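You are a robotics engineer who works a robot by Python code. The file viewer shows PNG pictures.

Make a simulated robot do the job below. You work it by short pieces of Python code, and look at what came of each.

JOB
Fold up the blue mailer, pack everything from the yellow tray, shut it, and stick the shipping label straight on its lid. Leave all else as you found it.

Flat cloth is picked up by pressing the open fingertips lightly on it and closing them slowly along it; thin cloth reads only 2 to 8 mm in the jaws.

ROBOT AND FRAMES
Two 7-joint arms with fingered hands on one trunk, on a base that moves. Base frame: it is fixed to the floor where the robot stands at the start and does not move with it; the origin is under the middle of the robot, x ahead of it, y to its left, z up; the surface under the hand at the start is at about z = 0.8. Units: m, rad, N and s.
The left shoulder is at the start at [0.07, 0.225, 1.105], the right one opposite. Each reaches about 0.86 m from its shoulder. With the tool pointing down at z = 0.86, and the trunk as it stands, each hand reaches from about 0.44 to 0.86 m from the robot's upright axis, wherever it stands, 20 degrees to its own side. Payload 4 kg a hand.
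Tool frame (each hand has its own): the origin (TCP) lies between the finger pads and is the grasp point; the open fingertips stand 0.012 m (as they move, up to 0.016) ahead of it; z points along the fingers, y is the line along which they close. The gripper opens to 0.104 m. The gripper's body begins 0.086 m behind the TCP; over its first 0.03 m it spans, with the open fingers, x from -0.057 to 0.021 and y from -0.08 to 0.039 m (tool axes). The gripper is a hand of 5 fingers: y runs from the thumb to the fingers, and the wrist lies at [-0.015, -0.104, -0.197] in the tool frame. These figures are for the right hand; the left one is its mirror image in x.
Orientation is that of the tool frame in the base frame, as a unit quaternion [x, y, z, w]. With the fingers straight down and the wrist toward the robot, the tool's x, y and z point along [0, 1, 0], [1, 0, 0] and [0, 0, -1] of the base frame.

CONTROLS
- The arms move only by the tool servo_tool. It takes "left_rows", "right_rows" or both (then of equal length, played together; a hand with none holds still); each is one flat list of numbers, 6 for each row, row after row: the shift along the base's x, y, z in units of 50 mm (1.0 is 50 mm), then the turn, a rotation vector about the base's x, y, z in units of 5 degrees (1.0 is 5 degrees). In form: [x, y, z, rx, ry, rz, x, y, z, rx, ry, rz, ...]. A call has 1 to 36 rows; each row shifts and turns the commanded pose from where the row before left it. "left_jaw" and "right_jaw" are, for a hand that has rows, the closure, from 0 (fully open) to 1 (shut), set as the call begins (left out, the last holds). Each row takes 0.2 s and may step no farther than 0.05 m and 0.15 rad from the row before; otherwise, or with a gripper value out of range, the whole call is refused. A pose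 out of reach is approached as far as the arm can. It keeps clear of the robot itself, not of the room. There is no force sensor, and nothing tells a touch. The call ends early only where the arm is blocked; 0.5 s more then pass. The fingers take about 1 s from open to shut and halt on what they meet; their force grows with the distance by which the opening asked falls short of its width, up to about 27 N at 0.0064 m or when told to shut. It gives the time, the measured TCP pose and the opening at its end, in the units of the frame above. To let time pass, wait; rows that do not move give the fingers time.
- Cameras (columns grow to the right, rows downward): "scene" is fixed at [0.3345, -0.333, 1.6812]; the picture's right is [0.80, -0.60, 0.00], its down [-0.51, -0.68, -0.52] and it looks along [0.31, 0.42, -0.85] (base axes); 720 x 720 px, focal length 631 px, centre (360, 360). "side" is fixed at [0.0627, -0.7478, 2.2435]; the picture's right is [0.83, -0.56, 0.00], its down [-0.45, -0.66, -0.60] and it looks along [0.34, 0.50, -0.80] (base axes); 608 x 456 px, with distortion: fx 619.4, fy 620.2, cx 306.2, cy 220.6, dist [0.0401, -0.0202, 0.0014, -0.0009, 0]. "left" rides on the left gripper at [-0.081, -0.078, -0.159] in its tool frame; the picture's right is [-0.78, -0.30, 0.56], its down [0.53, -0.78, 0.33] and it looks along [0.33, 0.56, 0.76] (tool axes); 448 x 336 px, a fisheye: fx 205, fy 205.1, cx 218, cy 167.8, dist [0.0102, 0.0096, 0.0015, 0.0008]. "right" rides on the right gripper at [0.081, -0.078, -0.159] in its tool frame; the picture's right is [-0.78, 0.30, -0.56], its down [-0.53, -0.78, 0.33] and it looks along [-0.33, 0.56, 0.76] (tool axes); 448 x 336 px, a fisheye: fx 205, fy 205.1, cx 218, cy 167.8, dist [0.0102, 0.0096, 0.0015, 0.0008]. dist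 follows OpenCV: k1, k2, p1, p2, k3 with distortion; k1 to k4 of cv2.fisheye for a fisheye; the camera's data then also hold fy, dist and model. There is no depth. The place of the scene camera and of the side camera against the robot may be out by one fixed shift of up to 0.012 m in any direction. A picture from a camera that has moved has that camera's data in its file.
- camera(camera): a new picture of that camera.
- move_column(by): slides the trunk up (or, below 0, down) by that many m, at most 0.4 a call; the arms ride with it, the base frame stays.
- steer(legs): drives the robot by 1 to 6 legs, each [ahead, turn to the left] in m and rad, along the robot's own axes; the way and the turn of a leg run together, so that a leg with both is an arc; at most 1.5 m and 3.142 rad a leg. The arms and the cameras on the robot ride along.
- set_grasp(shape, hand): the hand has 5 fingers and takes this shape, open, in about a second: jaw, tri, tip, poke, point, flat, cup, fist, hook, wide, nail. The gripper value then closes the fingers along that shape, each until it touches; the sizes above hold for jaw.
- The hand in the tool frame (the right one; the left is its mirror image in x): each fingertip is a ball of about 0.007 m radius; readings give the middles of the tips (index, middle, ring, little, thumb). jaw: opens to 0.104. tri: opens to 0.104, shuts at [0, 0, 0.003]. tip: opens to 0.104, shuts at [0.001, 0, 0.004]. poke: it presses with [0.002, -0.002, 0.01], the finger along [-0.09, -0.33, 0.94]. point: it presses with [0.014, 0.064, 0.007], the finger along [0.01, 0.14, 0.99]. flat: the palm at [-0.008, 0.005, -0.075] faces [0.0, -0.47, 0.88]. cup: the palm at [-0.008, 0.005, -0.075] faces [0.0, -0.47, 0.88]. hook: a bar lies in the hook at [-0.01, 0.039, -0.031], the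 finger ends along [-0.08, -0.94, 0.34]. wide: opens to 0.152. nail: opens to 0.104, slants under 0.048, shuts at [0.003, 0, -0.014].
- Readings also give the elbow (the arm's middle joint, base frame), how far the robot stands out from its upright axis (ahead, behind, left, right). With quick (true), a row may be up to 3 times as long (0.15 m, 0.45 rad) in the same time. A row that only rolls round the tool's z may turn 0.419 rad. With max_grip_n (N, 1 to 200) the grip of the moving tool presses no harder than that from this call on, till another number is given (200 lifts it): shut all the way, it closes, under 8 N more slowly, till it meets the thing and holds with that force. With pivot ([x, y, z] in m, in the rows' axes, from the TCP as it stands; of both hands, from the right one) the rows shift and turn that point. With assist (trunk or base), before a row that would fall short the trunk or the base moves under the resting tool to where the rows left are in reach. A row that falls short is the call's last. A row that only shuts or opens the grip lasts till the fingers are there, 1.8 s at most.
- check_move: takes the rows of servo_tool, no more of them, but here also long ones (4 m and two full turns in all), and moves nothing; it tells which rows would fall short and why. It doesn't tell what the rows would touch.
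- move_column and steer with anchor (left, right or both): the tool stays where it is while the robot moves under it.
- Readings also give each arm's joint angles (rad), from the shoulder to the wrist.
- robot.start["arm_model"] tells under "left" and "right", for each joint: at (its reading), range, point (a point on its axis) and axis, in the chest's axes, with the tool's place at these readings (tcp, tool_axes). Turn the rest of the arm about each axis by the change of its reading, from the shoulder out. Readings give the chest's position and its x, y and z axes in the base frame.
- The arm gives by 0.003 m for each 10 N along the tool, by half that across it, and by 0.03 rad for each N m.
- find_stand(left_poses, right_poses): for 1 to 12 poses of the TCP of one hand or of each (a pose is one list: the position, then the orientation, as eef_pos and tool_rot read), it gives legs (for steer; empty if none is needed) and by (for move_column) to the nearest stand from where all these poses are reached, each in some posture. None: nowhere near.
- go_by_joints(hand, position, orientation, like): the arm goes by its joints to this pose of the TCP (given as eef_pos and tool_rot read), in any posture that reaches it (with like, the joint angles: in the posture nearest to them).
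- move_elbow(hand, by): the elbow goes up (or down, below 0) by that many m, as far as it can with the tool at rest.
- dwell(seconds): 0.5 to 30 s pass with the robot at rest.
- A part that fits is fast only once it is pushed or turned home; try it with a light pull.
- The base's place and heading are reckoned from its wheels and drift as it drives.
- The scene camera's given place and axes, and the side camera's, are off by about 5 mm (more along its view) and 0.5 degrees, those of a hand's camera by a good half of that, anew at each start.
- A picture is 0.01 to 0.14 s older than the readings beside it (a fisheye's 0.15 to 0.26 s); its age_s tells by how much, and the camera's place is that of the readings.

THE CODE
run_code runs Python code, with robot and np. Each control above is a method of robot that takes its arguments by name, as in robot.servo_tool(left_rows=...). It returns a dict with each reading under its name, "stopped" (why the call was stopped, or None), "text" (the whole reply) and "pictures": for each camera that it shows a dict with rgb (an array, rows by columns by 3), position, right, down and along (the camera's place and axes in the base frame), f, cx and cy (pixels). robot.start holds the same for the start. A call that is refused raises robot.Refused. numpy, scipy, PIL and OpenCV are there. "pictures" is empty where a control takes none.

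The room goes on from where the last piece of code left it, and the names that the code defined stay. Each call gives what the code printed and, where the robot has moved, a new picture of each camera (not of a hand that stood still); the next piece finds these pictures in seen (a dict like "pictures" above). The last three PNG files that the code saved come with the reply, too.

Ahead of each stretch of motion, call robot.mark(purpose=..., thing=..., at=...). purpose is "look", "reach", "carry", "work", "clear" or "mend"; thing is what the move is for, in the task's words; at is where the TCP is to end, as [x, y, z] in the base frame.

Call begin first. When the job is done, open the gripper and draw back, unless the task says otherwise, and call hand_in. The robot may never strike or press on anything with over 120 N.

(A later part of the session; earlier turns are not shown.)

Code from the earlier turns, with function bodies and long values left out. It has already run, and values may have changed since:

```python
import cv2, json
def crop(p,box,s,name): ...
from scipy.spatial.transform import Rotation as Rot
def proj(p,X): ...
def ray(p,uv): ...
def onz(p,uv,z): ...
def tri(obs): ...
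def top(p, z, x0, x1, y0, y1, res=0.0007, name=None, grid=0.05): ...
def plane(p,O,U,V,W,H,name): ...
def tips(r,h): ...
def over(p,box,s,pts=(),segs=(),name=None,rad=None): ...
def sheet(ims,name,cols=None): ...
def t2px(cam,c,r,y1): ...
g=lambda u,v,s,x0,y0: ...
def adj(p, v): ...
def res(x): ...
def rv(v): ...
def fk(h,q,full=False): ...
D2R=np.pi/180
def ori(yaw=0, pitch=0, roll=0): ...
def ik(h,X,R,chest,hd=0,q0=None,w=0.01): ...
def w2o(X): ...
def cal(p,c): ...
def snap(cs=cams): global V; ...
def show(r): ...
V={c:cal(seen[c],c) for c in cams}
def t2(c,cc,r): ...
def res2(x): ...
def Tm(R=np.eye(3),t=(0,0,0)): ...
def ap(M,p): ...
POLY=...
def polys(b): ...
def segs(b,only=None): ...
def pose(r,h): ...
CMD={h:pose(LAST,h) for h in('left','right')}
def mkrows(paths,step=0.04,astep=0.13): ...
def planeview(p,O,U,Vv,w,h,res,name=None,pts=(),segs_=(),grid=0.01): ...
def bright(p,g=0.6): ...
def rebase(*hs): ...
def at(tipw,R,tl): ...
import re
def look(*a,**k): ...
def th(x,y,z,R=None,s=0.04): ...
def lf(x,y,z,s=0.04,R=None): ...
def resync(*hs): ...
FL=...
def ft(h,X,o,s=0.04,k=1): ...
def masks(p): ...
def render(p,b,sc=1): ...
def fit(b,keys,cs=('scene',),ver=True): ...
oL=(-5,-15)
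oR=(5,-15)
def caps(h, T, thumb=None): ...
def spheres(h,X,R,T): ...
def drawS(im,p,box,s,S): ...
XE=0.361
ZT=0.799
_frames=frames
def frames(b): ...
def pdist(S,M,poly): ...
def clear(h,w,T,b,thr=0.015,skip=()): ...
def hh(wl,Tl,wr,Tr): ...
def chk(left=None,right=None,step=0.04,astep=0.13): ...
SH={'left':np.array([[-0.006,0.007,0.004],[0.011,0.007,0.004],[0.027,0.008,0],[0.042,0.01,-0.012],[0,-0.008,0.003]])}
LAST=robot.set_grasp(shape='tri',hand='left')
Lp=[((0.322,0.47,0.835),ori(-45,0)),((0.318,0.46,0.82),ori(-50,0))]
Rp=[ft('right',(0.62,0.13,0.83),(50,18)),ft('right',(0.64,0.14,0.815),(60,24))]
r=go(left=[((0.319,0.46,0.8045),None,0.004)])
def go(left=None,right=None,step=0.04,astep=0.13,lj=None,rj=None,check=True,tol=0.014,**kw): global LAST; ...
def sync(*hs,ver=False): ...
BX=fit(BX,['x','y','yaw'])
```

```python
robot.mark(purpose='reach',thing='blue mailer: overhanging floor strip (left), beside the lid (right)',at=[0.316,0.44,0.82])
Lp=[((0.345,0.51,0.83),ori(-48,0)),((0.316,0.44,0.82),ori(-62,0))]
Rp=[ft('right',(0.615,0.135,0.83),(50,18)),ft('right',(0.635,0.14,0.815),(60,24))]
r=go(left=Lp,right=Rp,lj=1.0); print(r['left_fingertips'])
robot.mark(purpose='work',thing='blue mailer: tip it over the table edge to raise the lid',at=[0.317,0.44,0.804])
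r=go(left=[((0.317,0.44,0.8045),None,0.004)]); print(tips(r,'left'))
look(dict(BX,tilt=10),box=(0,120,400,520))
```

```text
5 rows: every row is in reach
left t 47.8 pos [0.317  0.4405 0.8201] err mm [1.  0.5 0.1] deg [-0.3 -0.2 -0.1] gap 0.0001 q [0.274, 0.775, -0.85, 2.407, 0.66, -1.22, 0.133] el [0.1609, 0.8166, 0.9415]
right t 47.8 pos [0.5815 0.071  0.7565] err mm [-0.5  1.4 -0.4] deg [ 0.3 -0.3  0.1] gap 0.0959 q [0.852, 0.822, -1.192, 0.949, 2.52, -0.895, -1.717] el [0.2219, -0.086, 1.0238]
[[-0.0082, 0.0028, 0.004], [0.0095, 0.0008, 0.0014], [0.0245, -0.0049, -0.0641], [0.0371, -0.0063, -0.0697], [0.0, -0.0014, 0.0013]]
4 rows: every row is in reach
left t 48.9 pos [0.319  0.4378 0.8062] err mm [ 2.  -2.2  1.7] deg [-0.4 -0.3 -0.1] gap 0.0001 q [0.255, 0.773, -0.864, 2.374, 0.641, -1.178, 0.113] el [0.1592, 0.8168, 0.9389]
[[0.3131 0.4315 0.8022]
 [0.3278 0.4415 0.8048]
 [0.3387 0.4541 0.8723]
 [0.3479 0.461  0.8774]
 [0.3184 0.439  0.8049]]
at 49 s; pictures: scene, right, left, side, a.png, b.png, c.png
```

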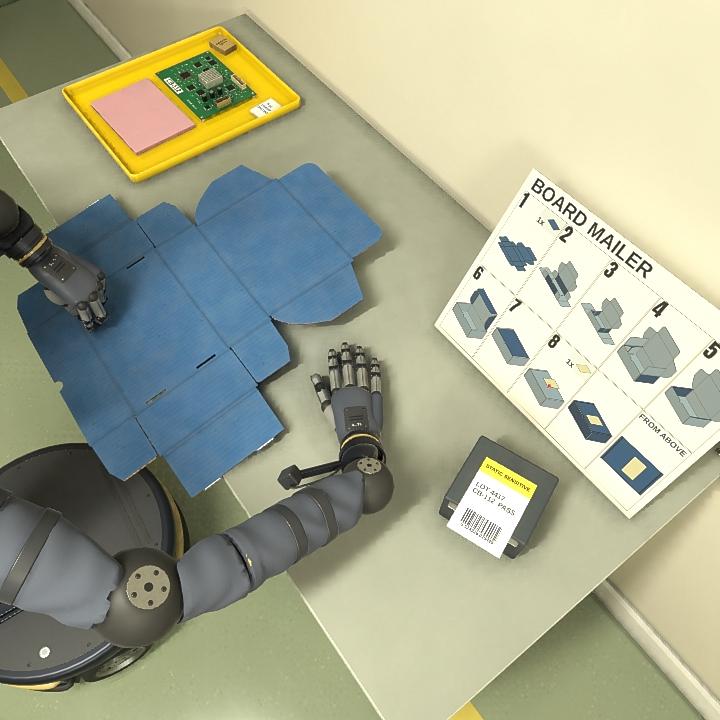

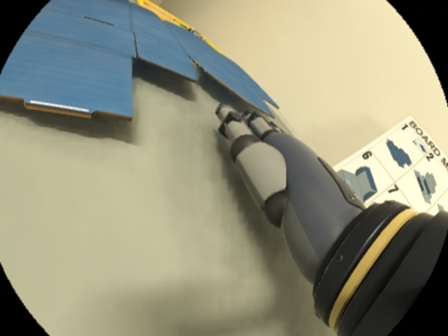

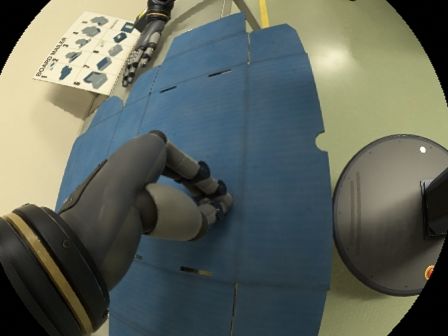

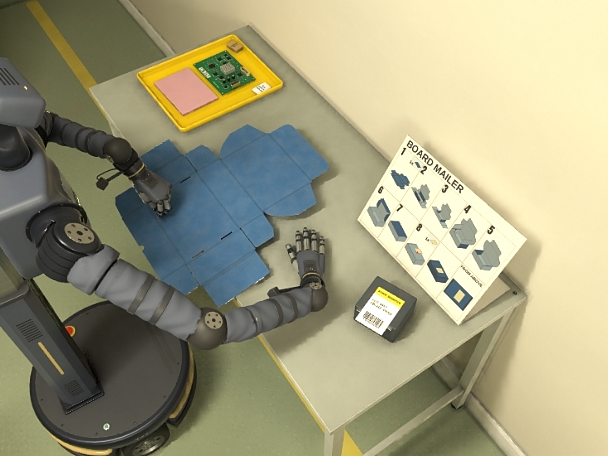

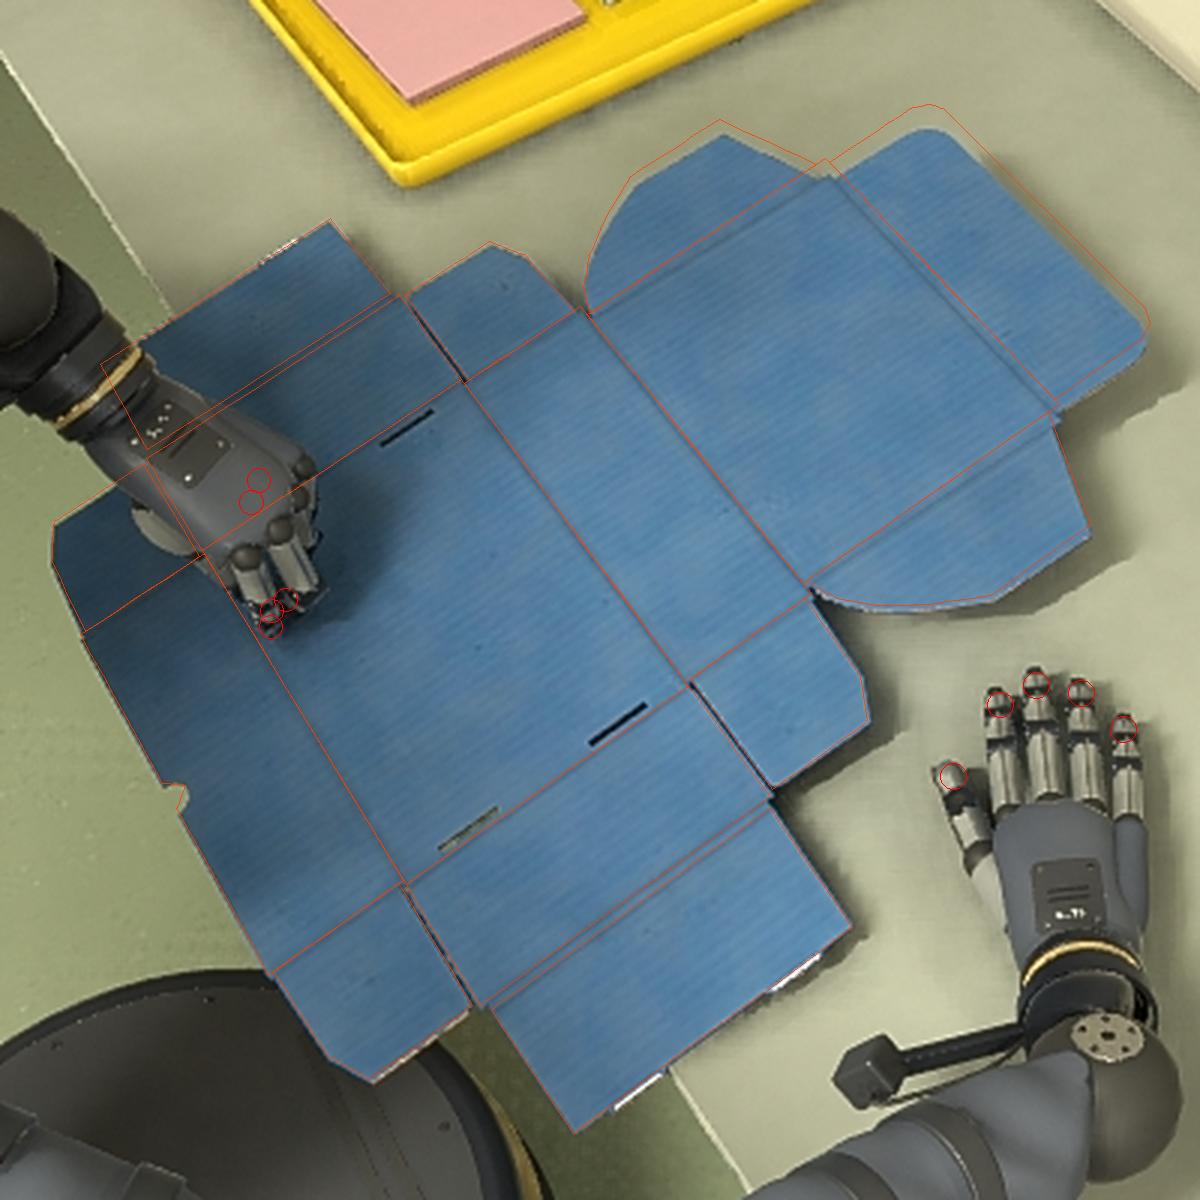

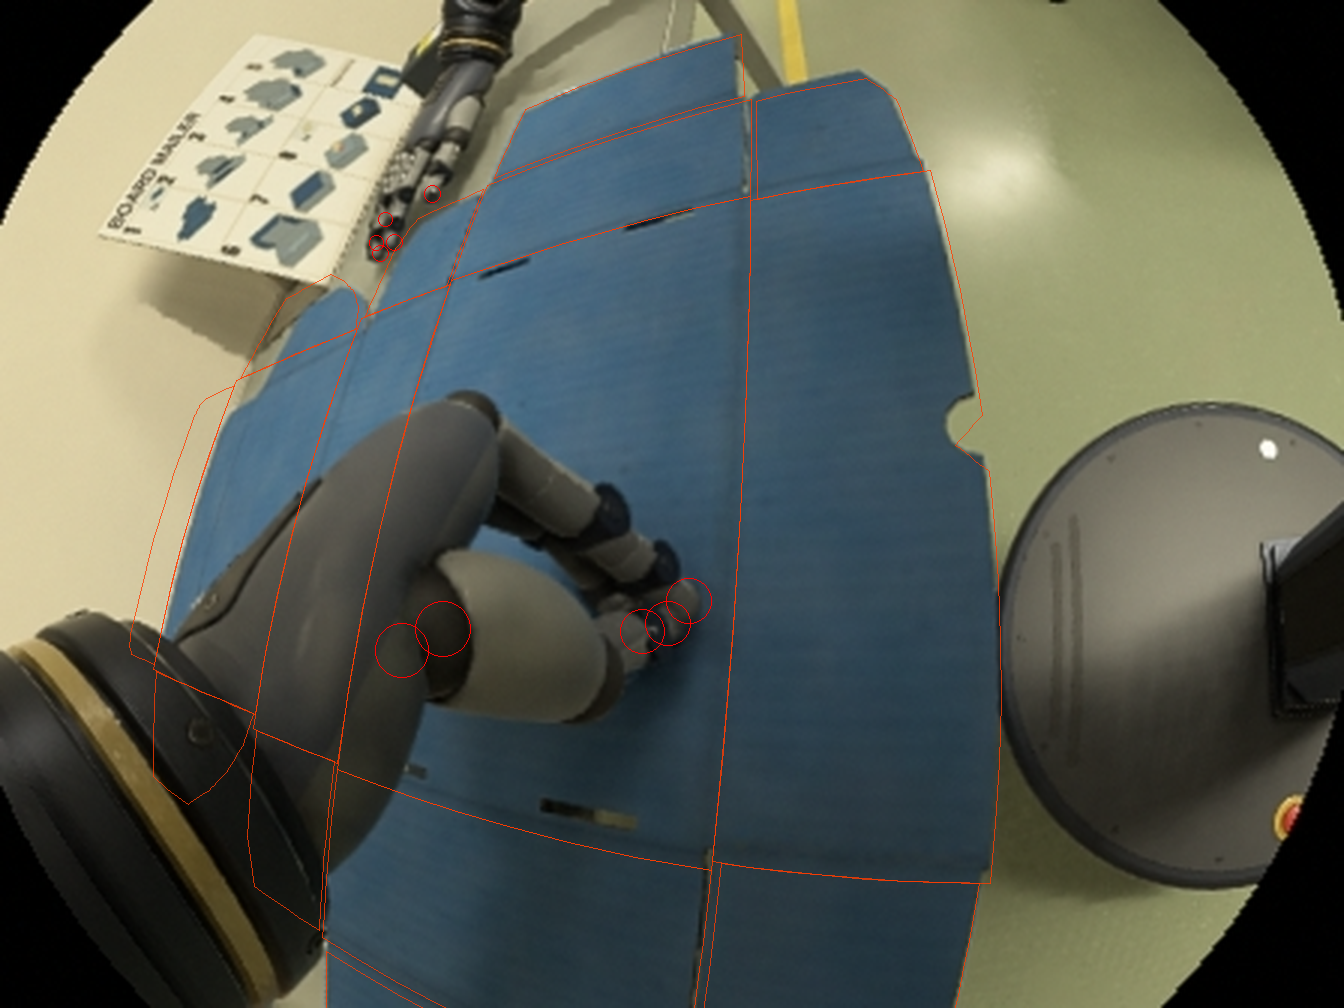

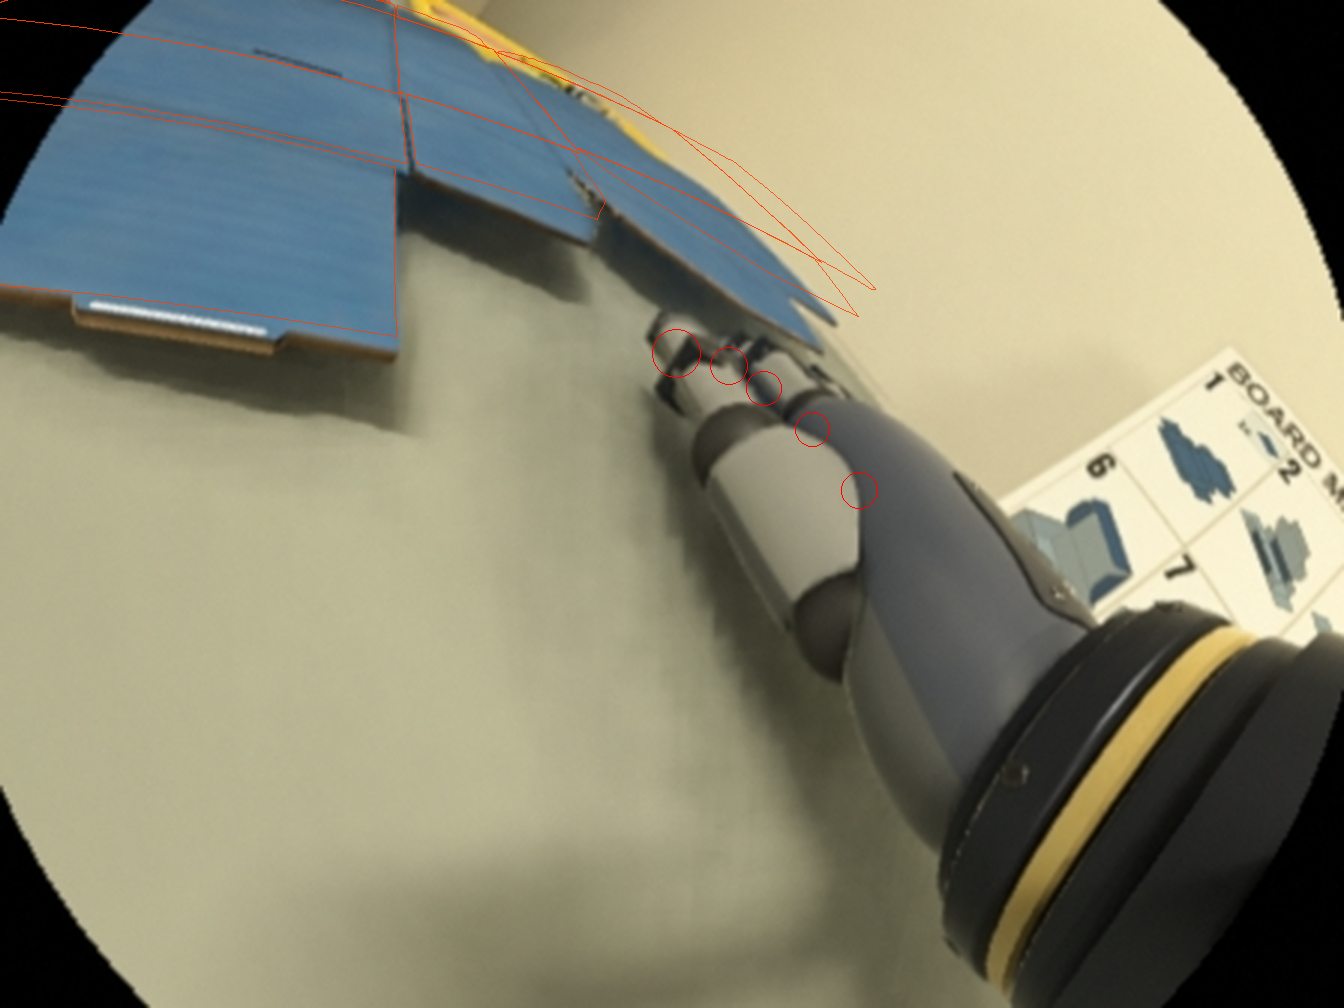

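```python
b=fit(dict(BX,tilt=10,B=-3,L=-1),['tilt','B','L','x'],('scene','right'))
b2=dict(b,tilt=b['tilt']+4)
Rp=[ft('right',(0.636,0.145,0.813),(60,24)),ft('right',(0.645,0.22,0.812),(68,24)),ft('right',(0.65,0.27,0.812),(72,24)),ft('right',(0.65,0.31,0.812),(75,24))]
for w in Rp: print(clear('right',w,FL['right'],b2,0.03))
robot.mark(purpose='reach',thing='blue mailer: under the lid',at=list(Rp[-1][0]))
r=go(left=[((0.317,0.44,0.8015),None,0.002)],right=Rp,step=0.03)
look(b2,box=(0,120,400,520))
```

```text
{'tilt': 9.0043, 'B': -3.3208, 'L': 0.2597, 'x': 0.3933} 5478
table:f1 6
WR:f1 15o | EBR:th 21o | table:f1 6
B:th 26o | L:f0 24o | WR:palm 9o | EBR:th 20o | IR:cam 25i | table:f1 6
B:th 23o | L:f0 13o | WR:palm 3o | EBR:th 21o | IR:cam 28i | table:f1 6
7 rows: every row is in reach
left t 50.8 pos [0.3189 0.4372 0.8038] err mm [ 1.9 -2.8  2.3] deg [-0.3 -0.2 -0.1] gap 0.0001 q [0.253, 0.768, -0.867, 2.363, 0.634, -1.175, 0.11] el [0.1579, 0.817, 0.9366]
right t 50.8 pos [0.6192 0.2272 0.7526] err mm [ 2.2 -1.1 -1.3] deg [ 0.2 -0.3 -0.2] gap 0.0959 q [0.956, 0.436, -1.182, 0.703, 2.314, -1.016, -1.696] el [0.3004, 0.0154, 1.0002]
at 51 s; pictures: scene, right, left, side, a.png, b.png, c.png
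```

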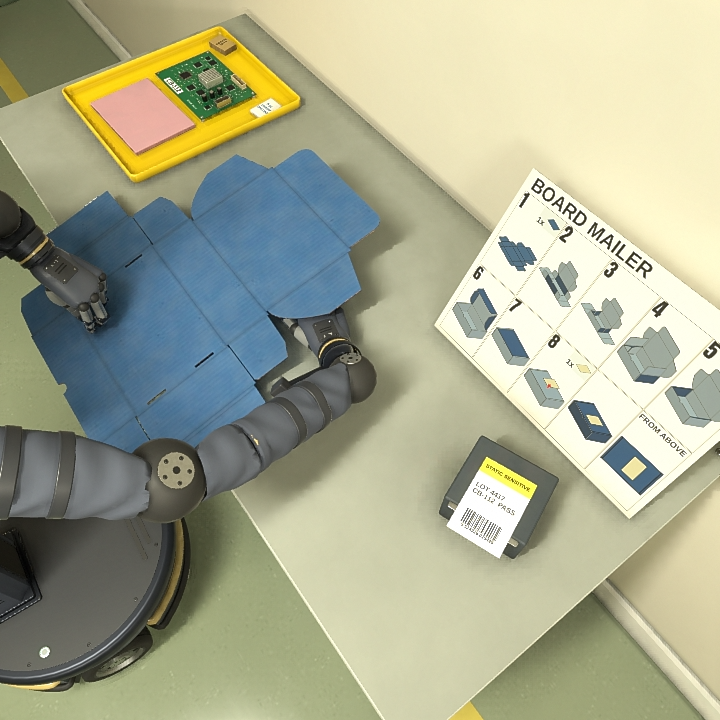

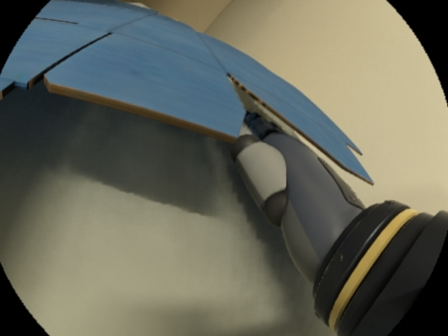

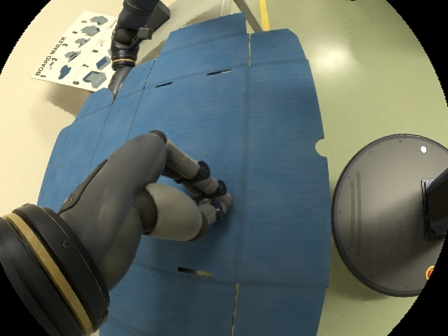

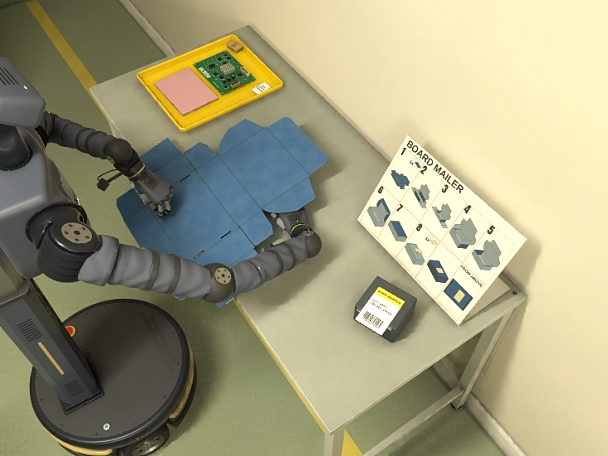

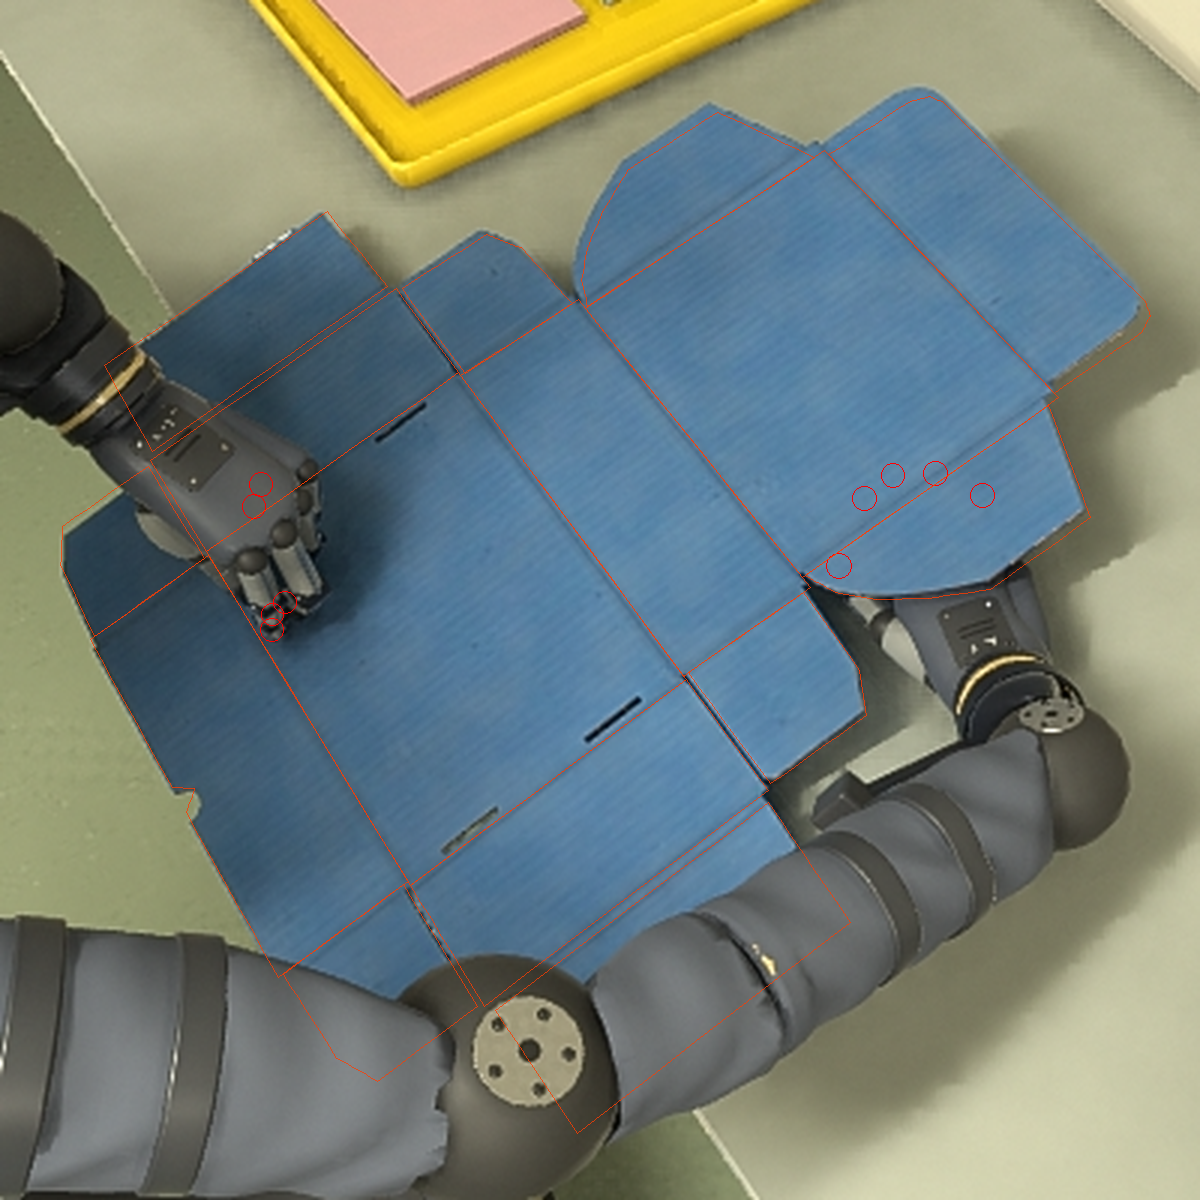

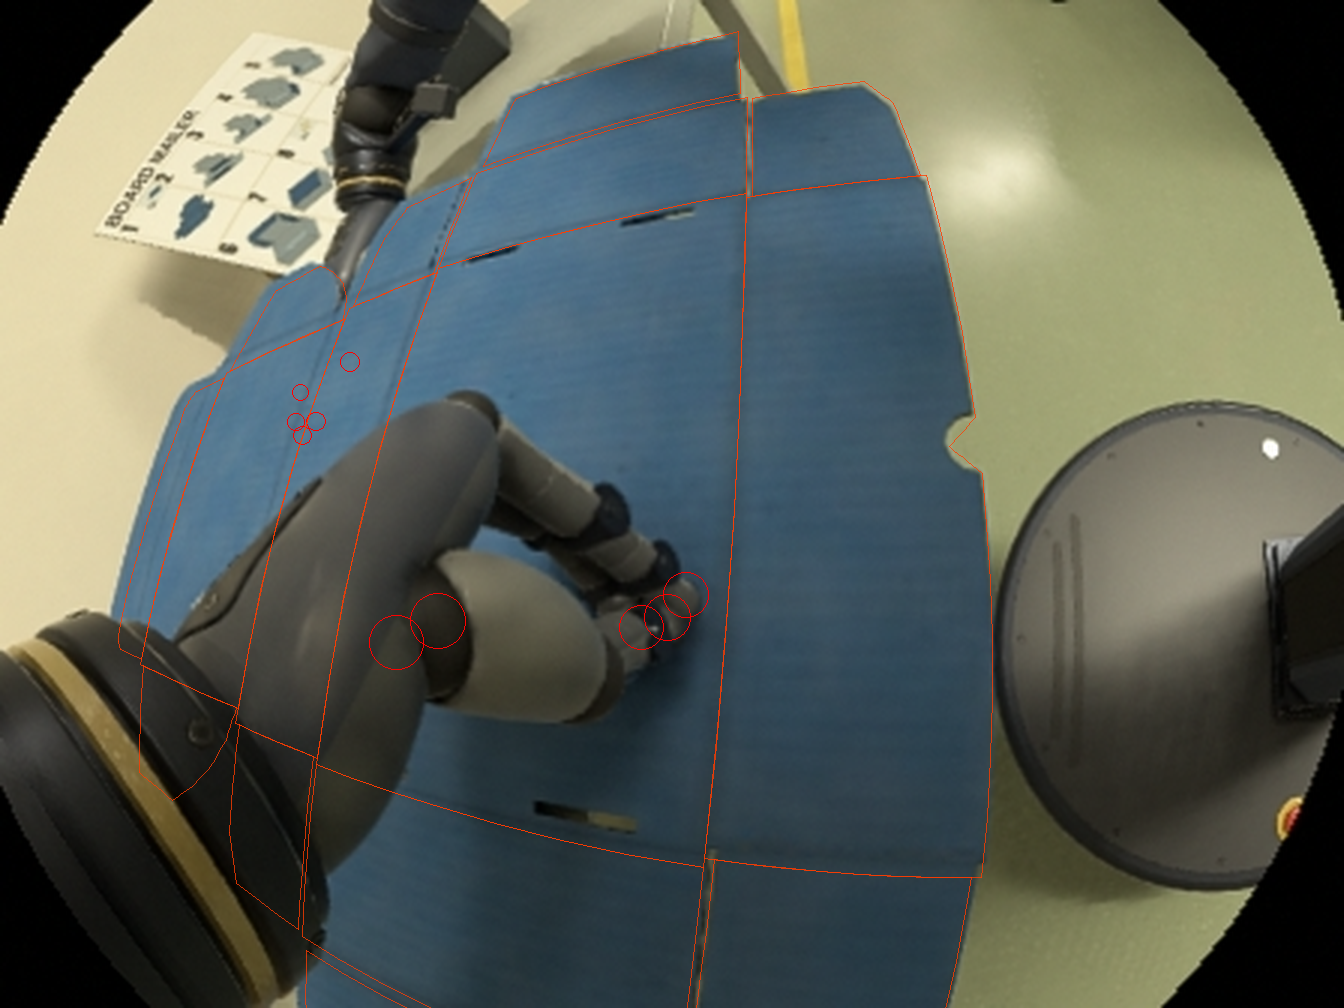

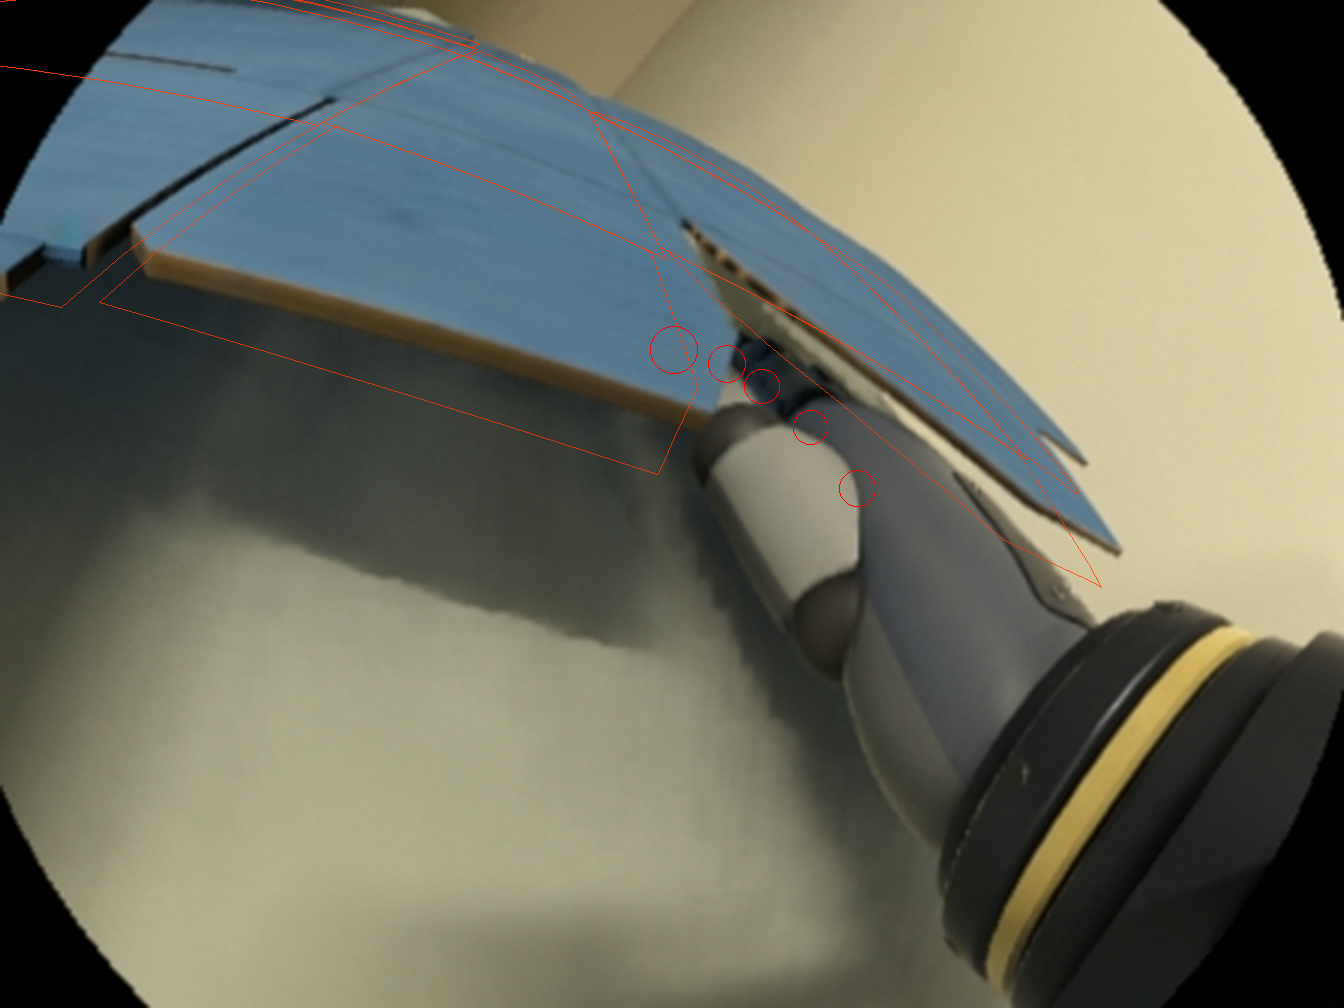

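```python
TRI=np.array(LAST['left_fingertips'])
def touch(h,T,b,panel,R,u,v,k=1,panels=None,gap=0.0,side=-1):
    # tip k over (u,v) of the panel; slide along its normal till the hand just touches from outside (side -1) or inside (+1)
    G=frames(b); M=G[panel]; n=M[:3,2]*side; X0=ap(M,(u,v,0))-R@np.array(T[k])
    for off in np.arange(0.09,-0.02,-0.001):
        S,N=spheres(h,X0+n*off,R,T); S[[x=='wrist' for x in N],3]=0.036
        best=min((pdist(S,G[p],POLY[p])[0].min(),p) for p in(panels or[panel]))
        if best[0]<=gap: break
    return (X0+n*off,R)
BX=fit(dict(BX,tilt=13,B=-3),['tilt','x','y','yaw'],('scene','right')); BX.update(tilt=0,B=0)
for name,seq in dict(a=[(25,(78,28,-10)),(45,(85,28,-20)),(65,(92,28,-25)),(90,(98,28,-25)),(115,(100,28,-25))],b=[(25,(78,30,15)),(45,(85,30,35)),(65,(90,30,50)),(90,(95,30,60)),(115,(95,30,60))]).items():
    Rp=[]
    for B,o in seq:
        b=dict(BX,B=B); w=touch('right',FL['right'],b,'L',ori(*o),0.075,-0.055,panels=['L','B']); Rp.append(w)
        print(name,B,w[0]+w[1]@FL['right'][1],clear('right',w,FL['right'],b))
    chk(right=Rp)
for X,o in[((0.425,0.44,0.81),(-25,15)),((0.415,0.44,0.81),(-30,20)),((0.425,0.44,0.81),(-10,20))]:
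    print(X,o,[clear('left',(X,ori(*o)),TRI,dict(BX,B=B),skip=['floor']) for B in(105,115,125)])
    chk(left=[((0.34,0.44,0.835),ori(-55,3)),((X[0],X[1],0.84),ori(*o)),(X,None)])
```

```text
{'tilt': 14.9614, 'x': 0.3942, 'y': 0.3828, 'yaw': 1.2066} 7496
a 25 [0.6427 0.333  0.8371] B:th 10o | L:f0 -0o | WR:th -9o | EBR:th 14o
a 45 [0.6244 0.3327 0.8854] L:th -0o | WR:th -6o
a 65 [0.5926 0.332  0.9255] L:th -0o | WR:th 2o
a 90 [0.5359 0.3308 0.9593] L:th -0o | WR:th 2o
a 115 [0.4651 0.3293 0.9664] L:th -1o | WR:th 1o
10 rows: every row is in reach
b 25 [0.649  0.3332 0.8235] L:th -0o | WR:th -1o | table:f3 7
b 45 [0.6421 0.333  0.8677] L:th -1o | WR:th 3o
b 65 [0.6025 0.3322 0.9208] L:th -0o | WR:th 3o
b 90 [0.5139 0.3303 0.9593] L:th -1o | WR:th 2o
b 115 [0.4253 0.3285 0.9478] L:th -1o | WR:th -2o
15 rows: right hand would fall short: row 4, 5, 6 (row 4: joint 4 at its end (1 is at the shoulder); short by 0.019 m and 0.122 rad; another posture of the arm reaches the last pose; with assist the robot looks for a place from which the rows are in reach)
(0.425, 0.44, 0.81) (-25, 15) ['B:palm -0i | L:palm -2i | WL:palm 15i | table:th 0', 'B:f2 -9i | L:palm -13i | WL:palm 8i | table:th 0', 'B:f3 -10i | L:palm -14o | WL:palm -1i | table:th 0']
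8 rows: every row is in reach
(0.415, 0.44, 0.81) (-30, 20) ['B:palm 13i | L:palm 10i | table:th 0', 'B:palm 3i | L:palm -7i | WL:palm 11i | table:th 0', 'B:f3 -8i | L:palm -13i | WL:palm 1i | table:th 0']
8 rows: every row is in reach
(0.425, 0.44, 0.81) (-10, 20) ['B:f1 11i | L:palm 9i | table:th 0', 'B:f1 -1i | L:palm -7i | WL:palm 10i | table:th 0', 'B:f1 -10o | L:palm -14i | WL:palm 6i | table:th 0']
10 rows: every row is in reach
at 51 s; pictures: scene, side
```

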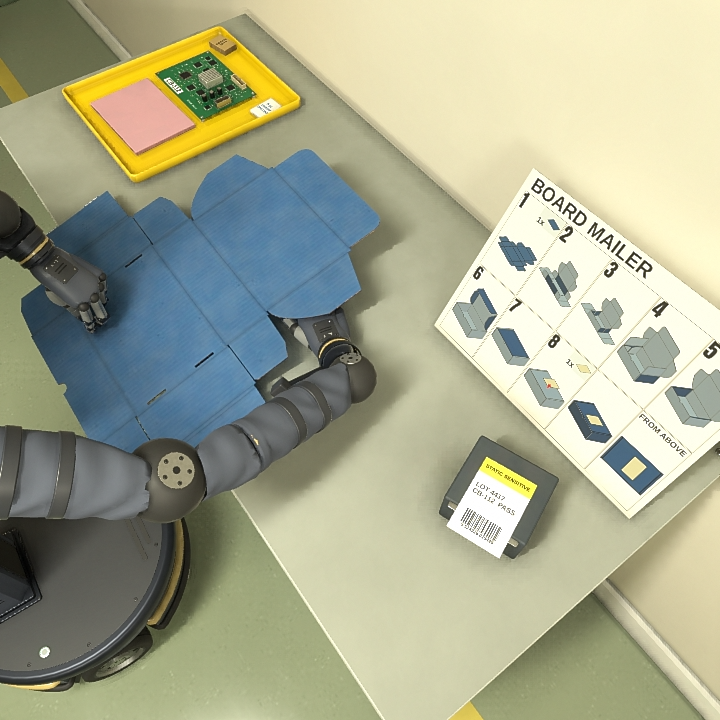

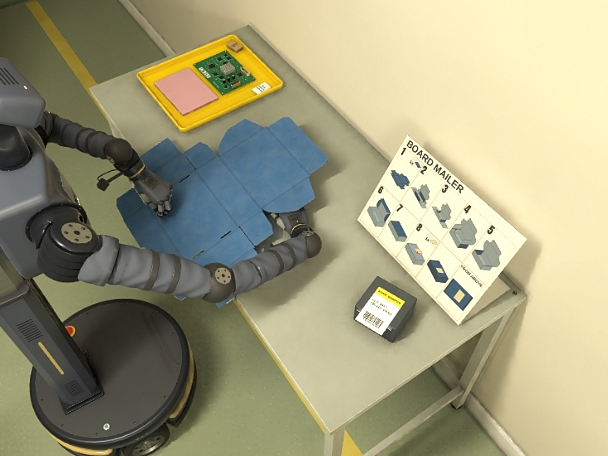

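```python
BX.update(x=0.393,y=0.382,yaw=0.8)
def lidw(B,o,u=0.075,**k): return touch('right',FL['right'],dict(BX,B=B),'L',ori(*o),u,-0.055,panels=['L','B'],**k)+(0.025,)
Lp=[((0.325,0.44,0.822),ori(-58,2),0.008),((0.365,0.44,0.838),ori(-45,10)),((0.418,0.44,0.84),ori(-30,20)),((0.418,0.44,0.8095),None,0.01)]
w=lidw(22,(77,28,-5)); Rp=[ft('right',(0.65,0.315,0.816),(75,25)),w,w,w]
robot.mark(purpose='work',thing='blue mailer: hold the floor down',at=list(Lp[-1][0]))
r=go(left=Lp,right=Rp); print(tips(r,'left'))
Rp=[lidw(35,(82,28,-10)),lidw(48,(86,28,-10)),lidw(62,(91,28,-10))]
robot.mark(purpose='work',thing='blue mailer: fold the back wall up',at=list(Rp[-1][0]))
r=go(right=Rp); print(r['right_fingertips'])
look(dict(BX,B=60),box=(0,20,400,520),s=2.4)
```

```text
13 rows: every row is in reach
left t 53.9 pos [0.4238 0.4403 0.8176] err mm [5.8 0.3 8.1] deg [-0.2 -1.  -0.1] gap 0.0001 q [0.012, 0.606, -0.665, 2.278, 0.042, -0.932, 0.515] el [0.1008, 0.776, 0.895]
right t 53.9 pos [0.6192 0.2499 0.763 ] err mm [ 0.  -0.7 -1. ] deg [ 0.5 -0.  -0.3] gap 0.0959 q [0.92, 0.436, -1.124, 0.77, 2.325, -0.99, -1.784] el [0.297, 0.0176, 0.9963]
[[0.4232 0.4312 0.8148]
 [0.4304 0.4471 0.8159]
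 [0.4121 0.4758 0.8778]
 [0.4148 0.4873 0.882 ]
 [0.4249 0.4401 0.8172]]
6 rows: every row is in reach
right t 55.6 pos [0.6065 0.2461 0.8497] err mm [ 0.9 -0.7 -1.7] deg [ 0.2 -0.3 -0.1] gap 0.0959 q [1.045, 0.51, -1.138, 0.901, 2.297, -1.19, -1.778] el [0.3048, -0.0057, 1.033]
[[0.0106, 0.0955, -0.0241], [-0.0102, 0.1053, -0.0186], [-0.0337, 0.0978, -0.0247], [-0.0537, 0.0749, -0.0356], [0.0388, 0.0571, -0.0461]]
at 56 s; pictures: scene, right, left, side, a.png, b.png, c.png
```

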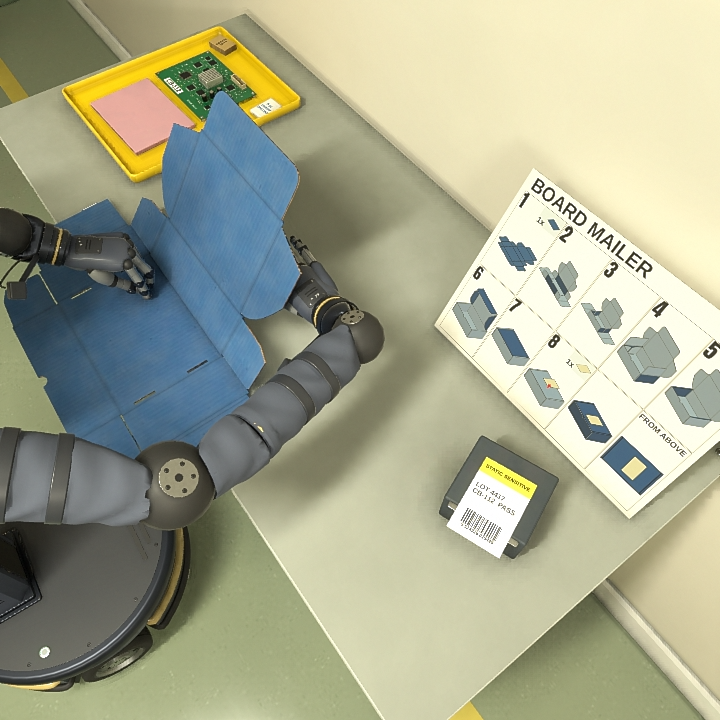

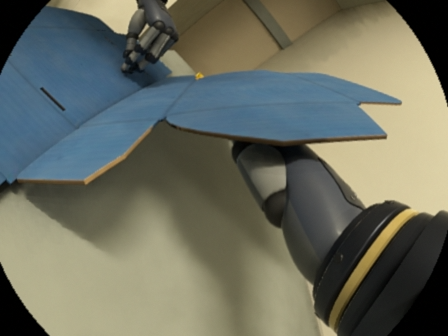

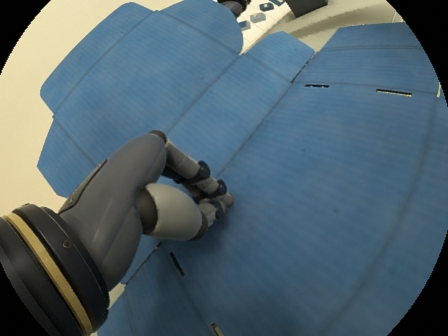

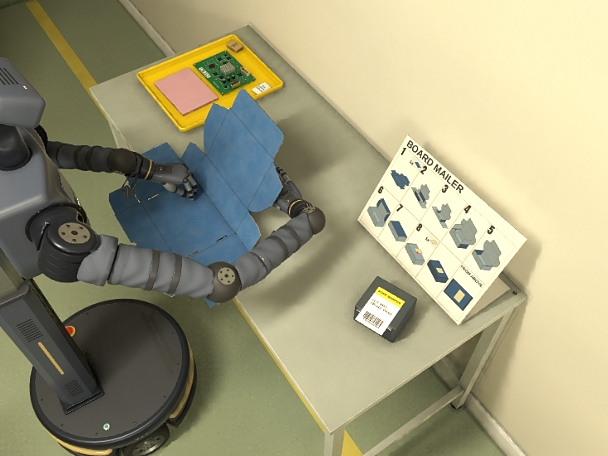

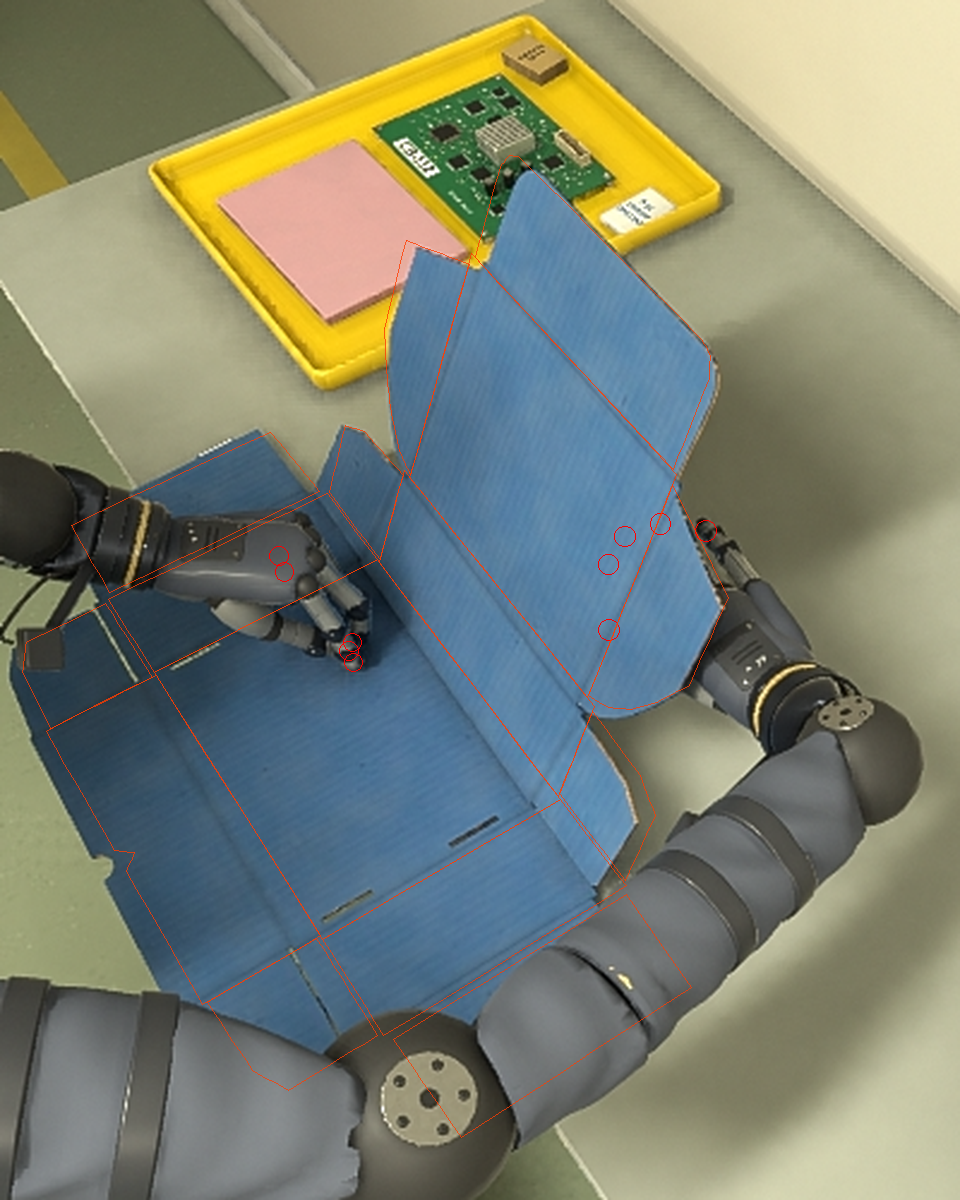

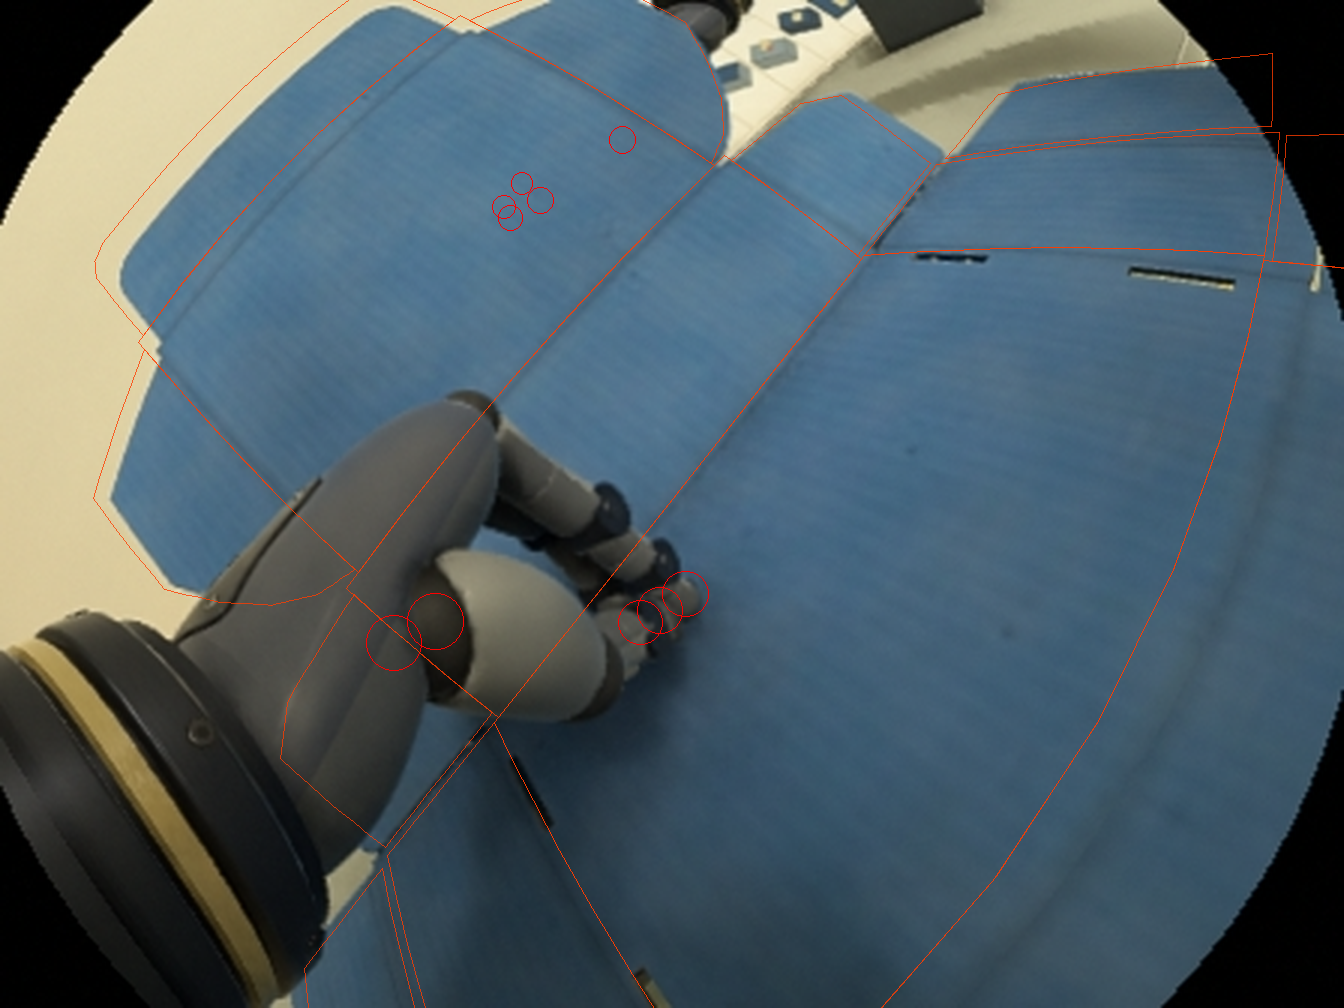

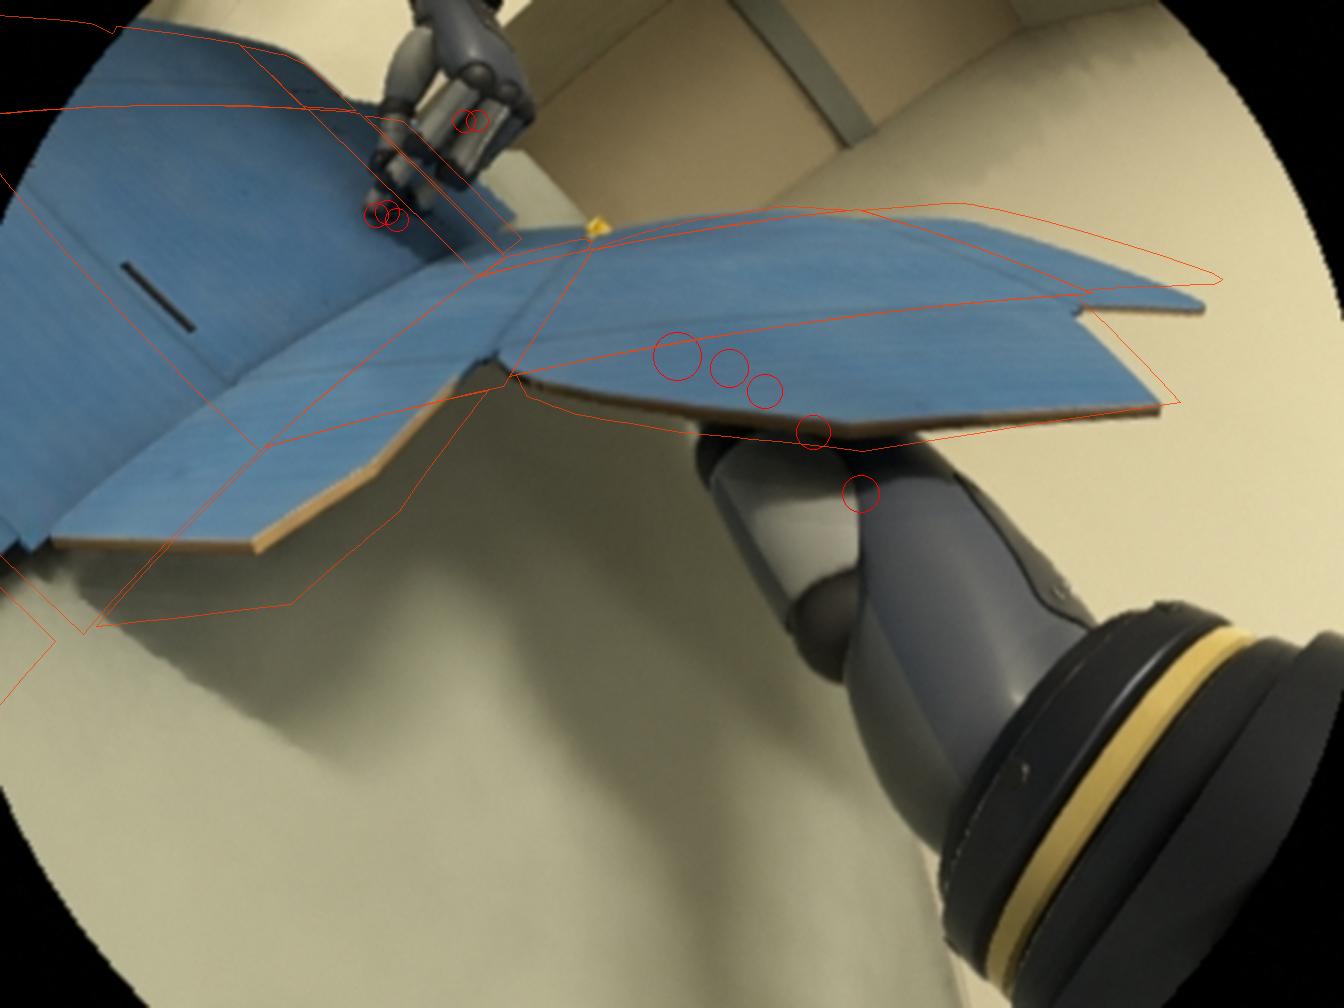

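```python
b=fit(dict(BX,B=58,x=0.382,tilt=1,yaw=-1),['x','y','yaw','B','L','tilt'],('scene','left','right'))
b=fit(b,['x','y','yaw','B','L','tilt'],('scene','left','right'))
def ov(b,box=(0,20,400,520),s=2.4,only=None):
    T=np.vstack([tips(LAST,'left'),tips(LAST,'right')]); sg=segs(b,only)
    over(V['scene'],box,s,T,sg,'a.png',rad=.007); sheet([over(V[c],(0,0,448,336),2,T,sg,rad=.007) for c in('left','right')],'b.png')
ov(b); print(tips(LAST,'left'),LAST['left_eef_pos'],CMD['left'][0])
```

```text
{'x': 0.3811, 'y': 0.3866, 'yaw': -0.4368, 'B': 56.7234, 'L': -1.9441, 'tilt': 0.8073} 10288
{'x': 0.3811, 'y': 0.3876, 'yaw': -0.5011, 'B': 56.6419, 'L': -1.2632, 'tilt': 0.4827} 10258
[[0.4207 0.428  0.8146]
 [0.4279 0.4439 0.8156]
 [0.41   0.4729 0.8774]
 [0.4126 0.4844 0.8815]
 [0.4224 0.4369 0.8169]] [0.4213, 0.4371, 0.8173] [0.418  0.44   0.8095]
at 56 s; pictures: a.png, b.png
```

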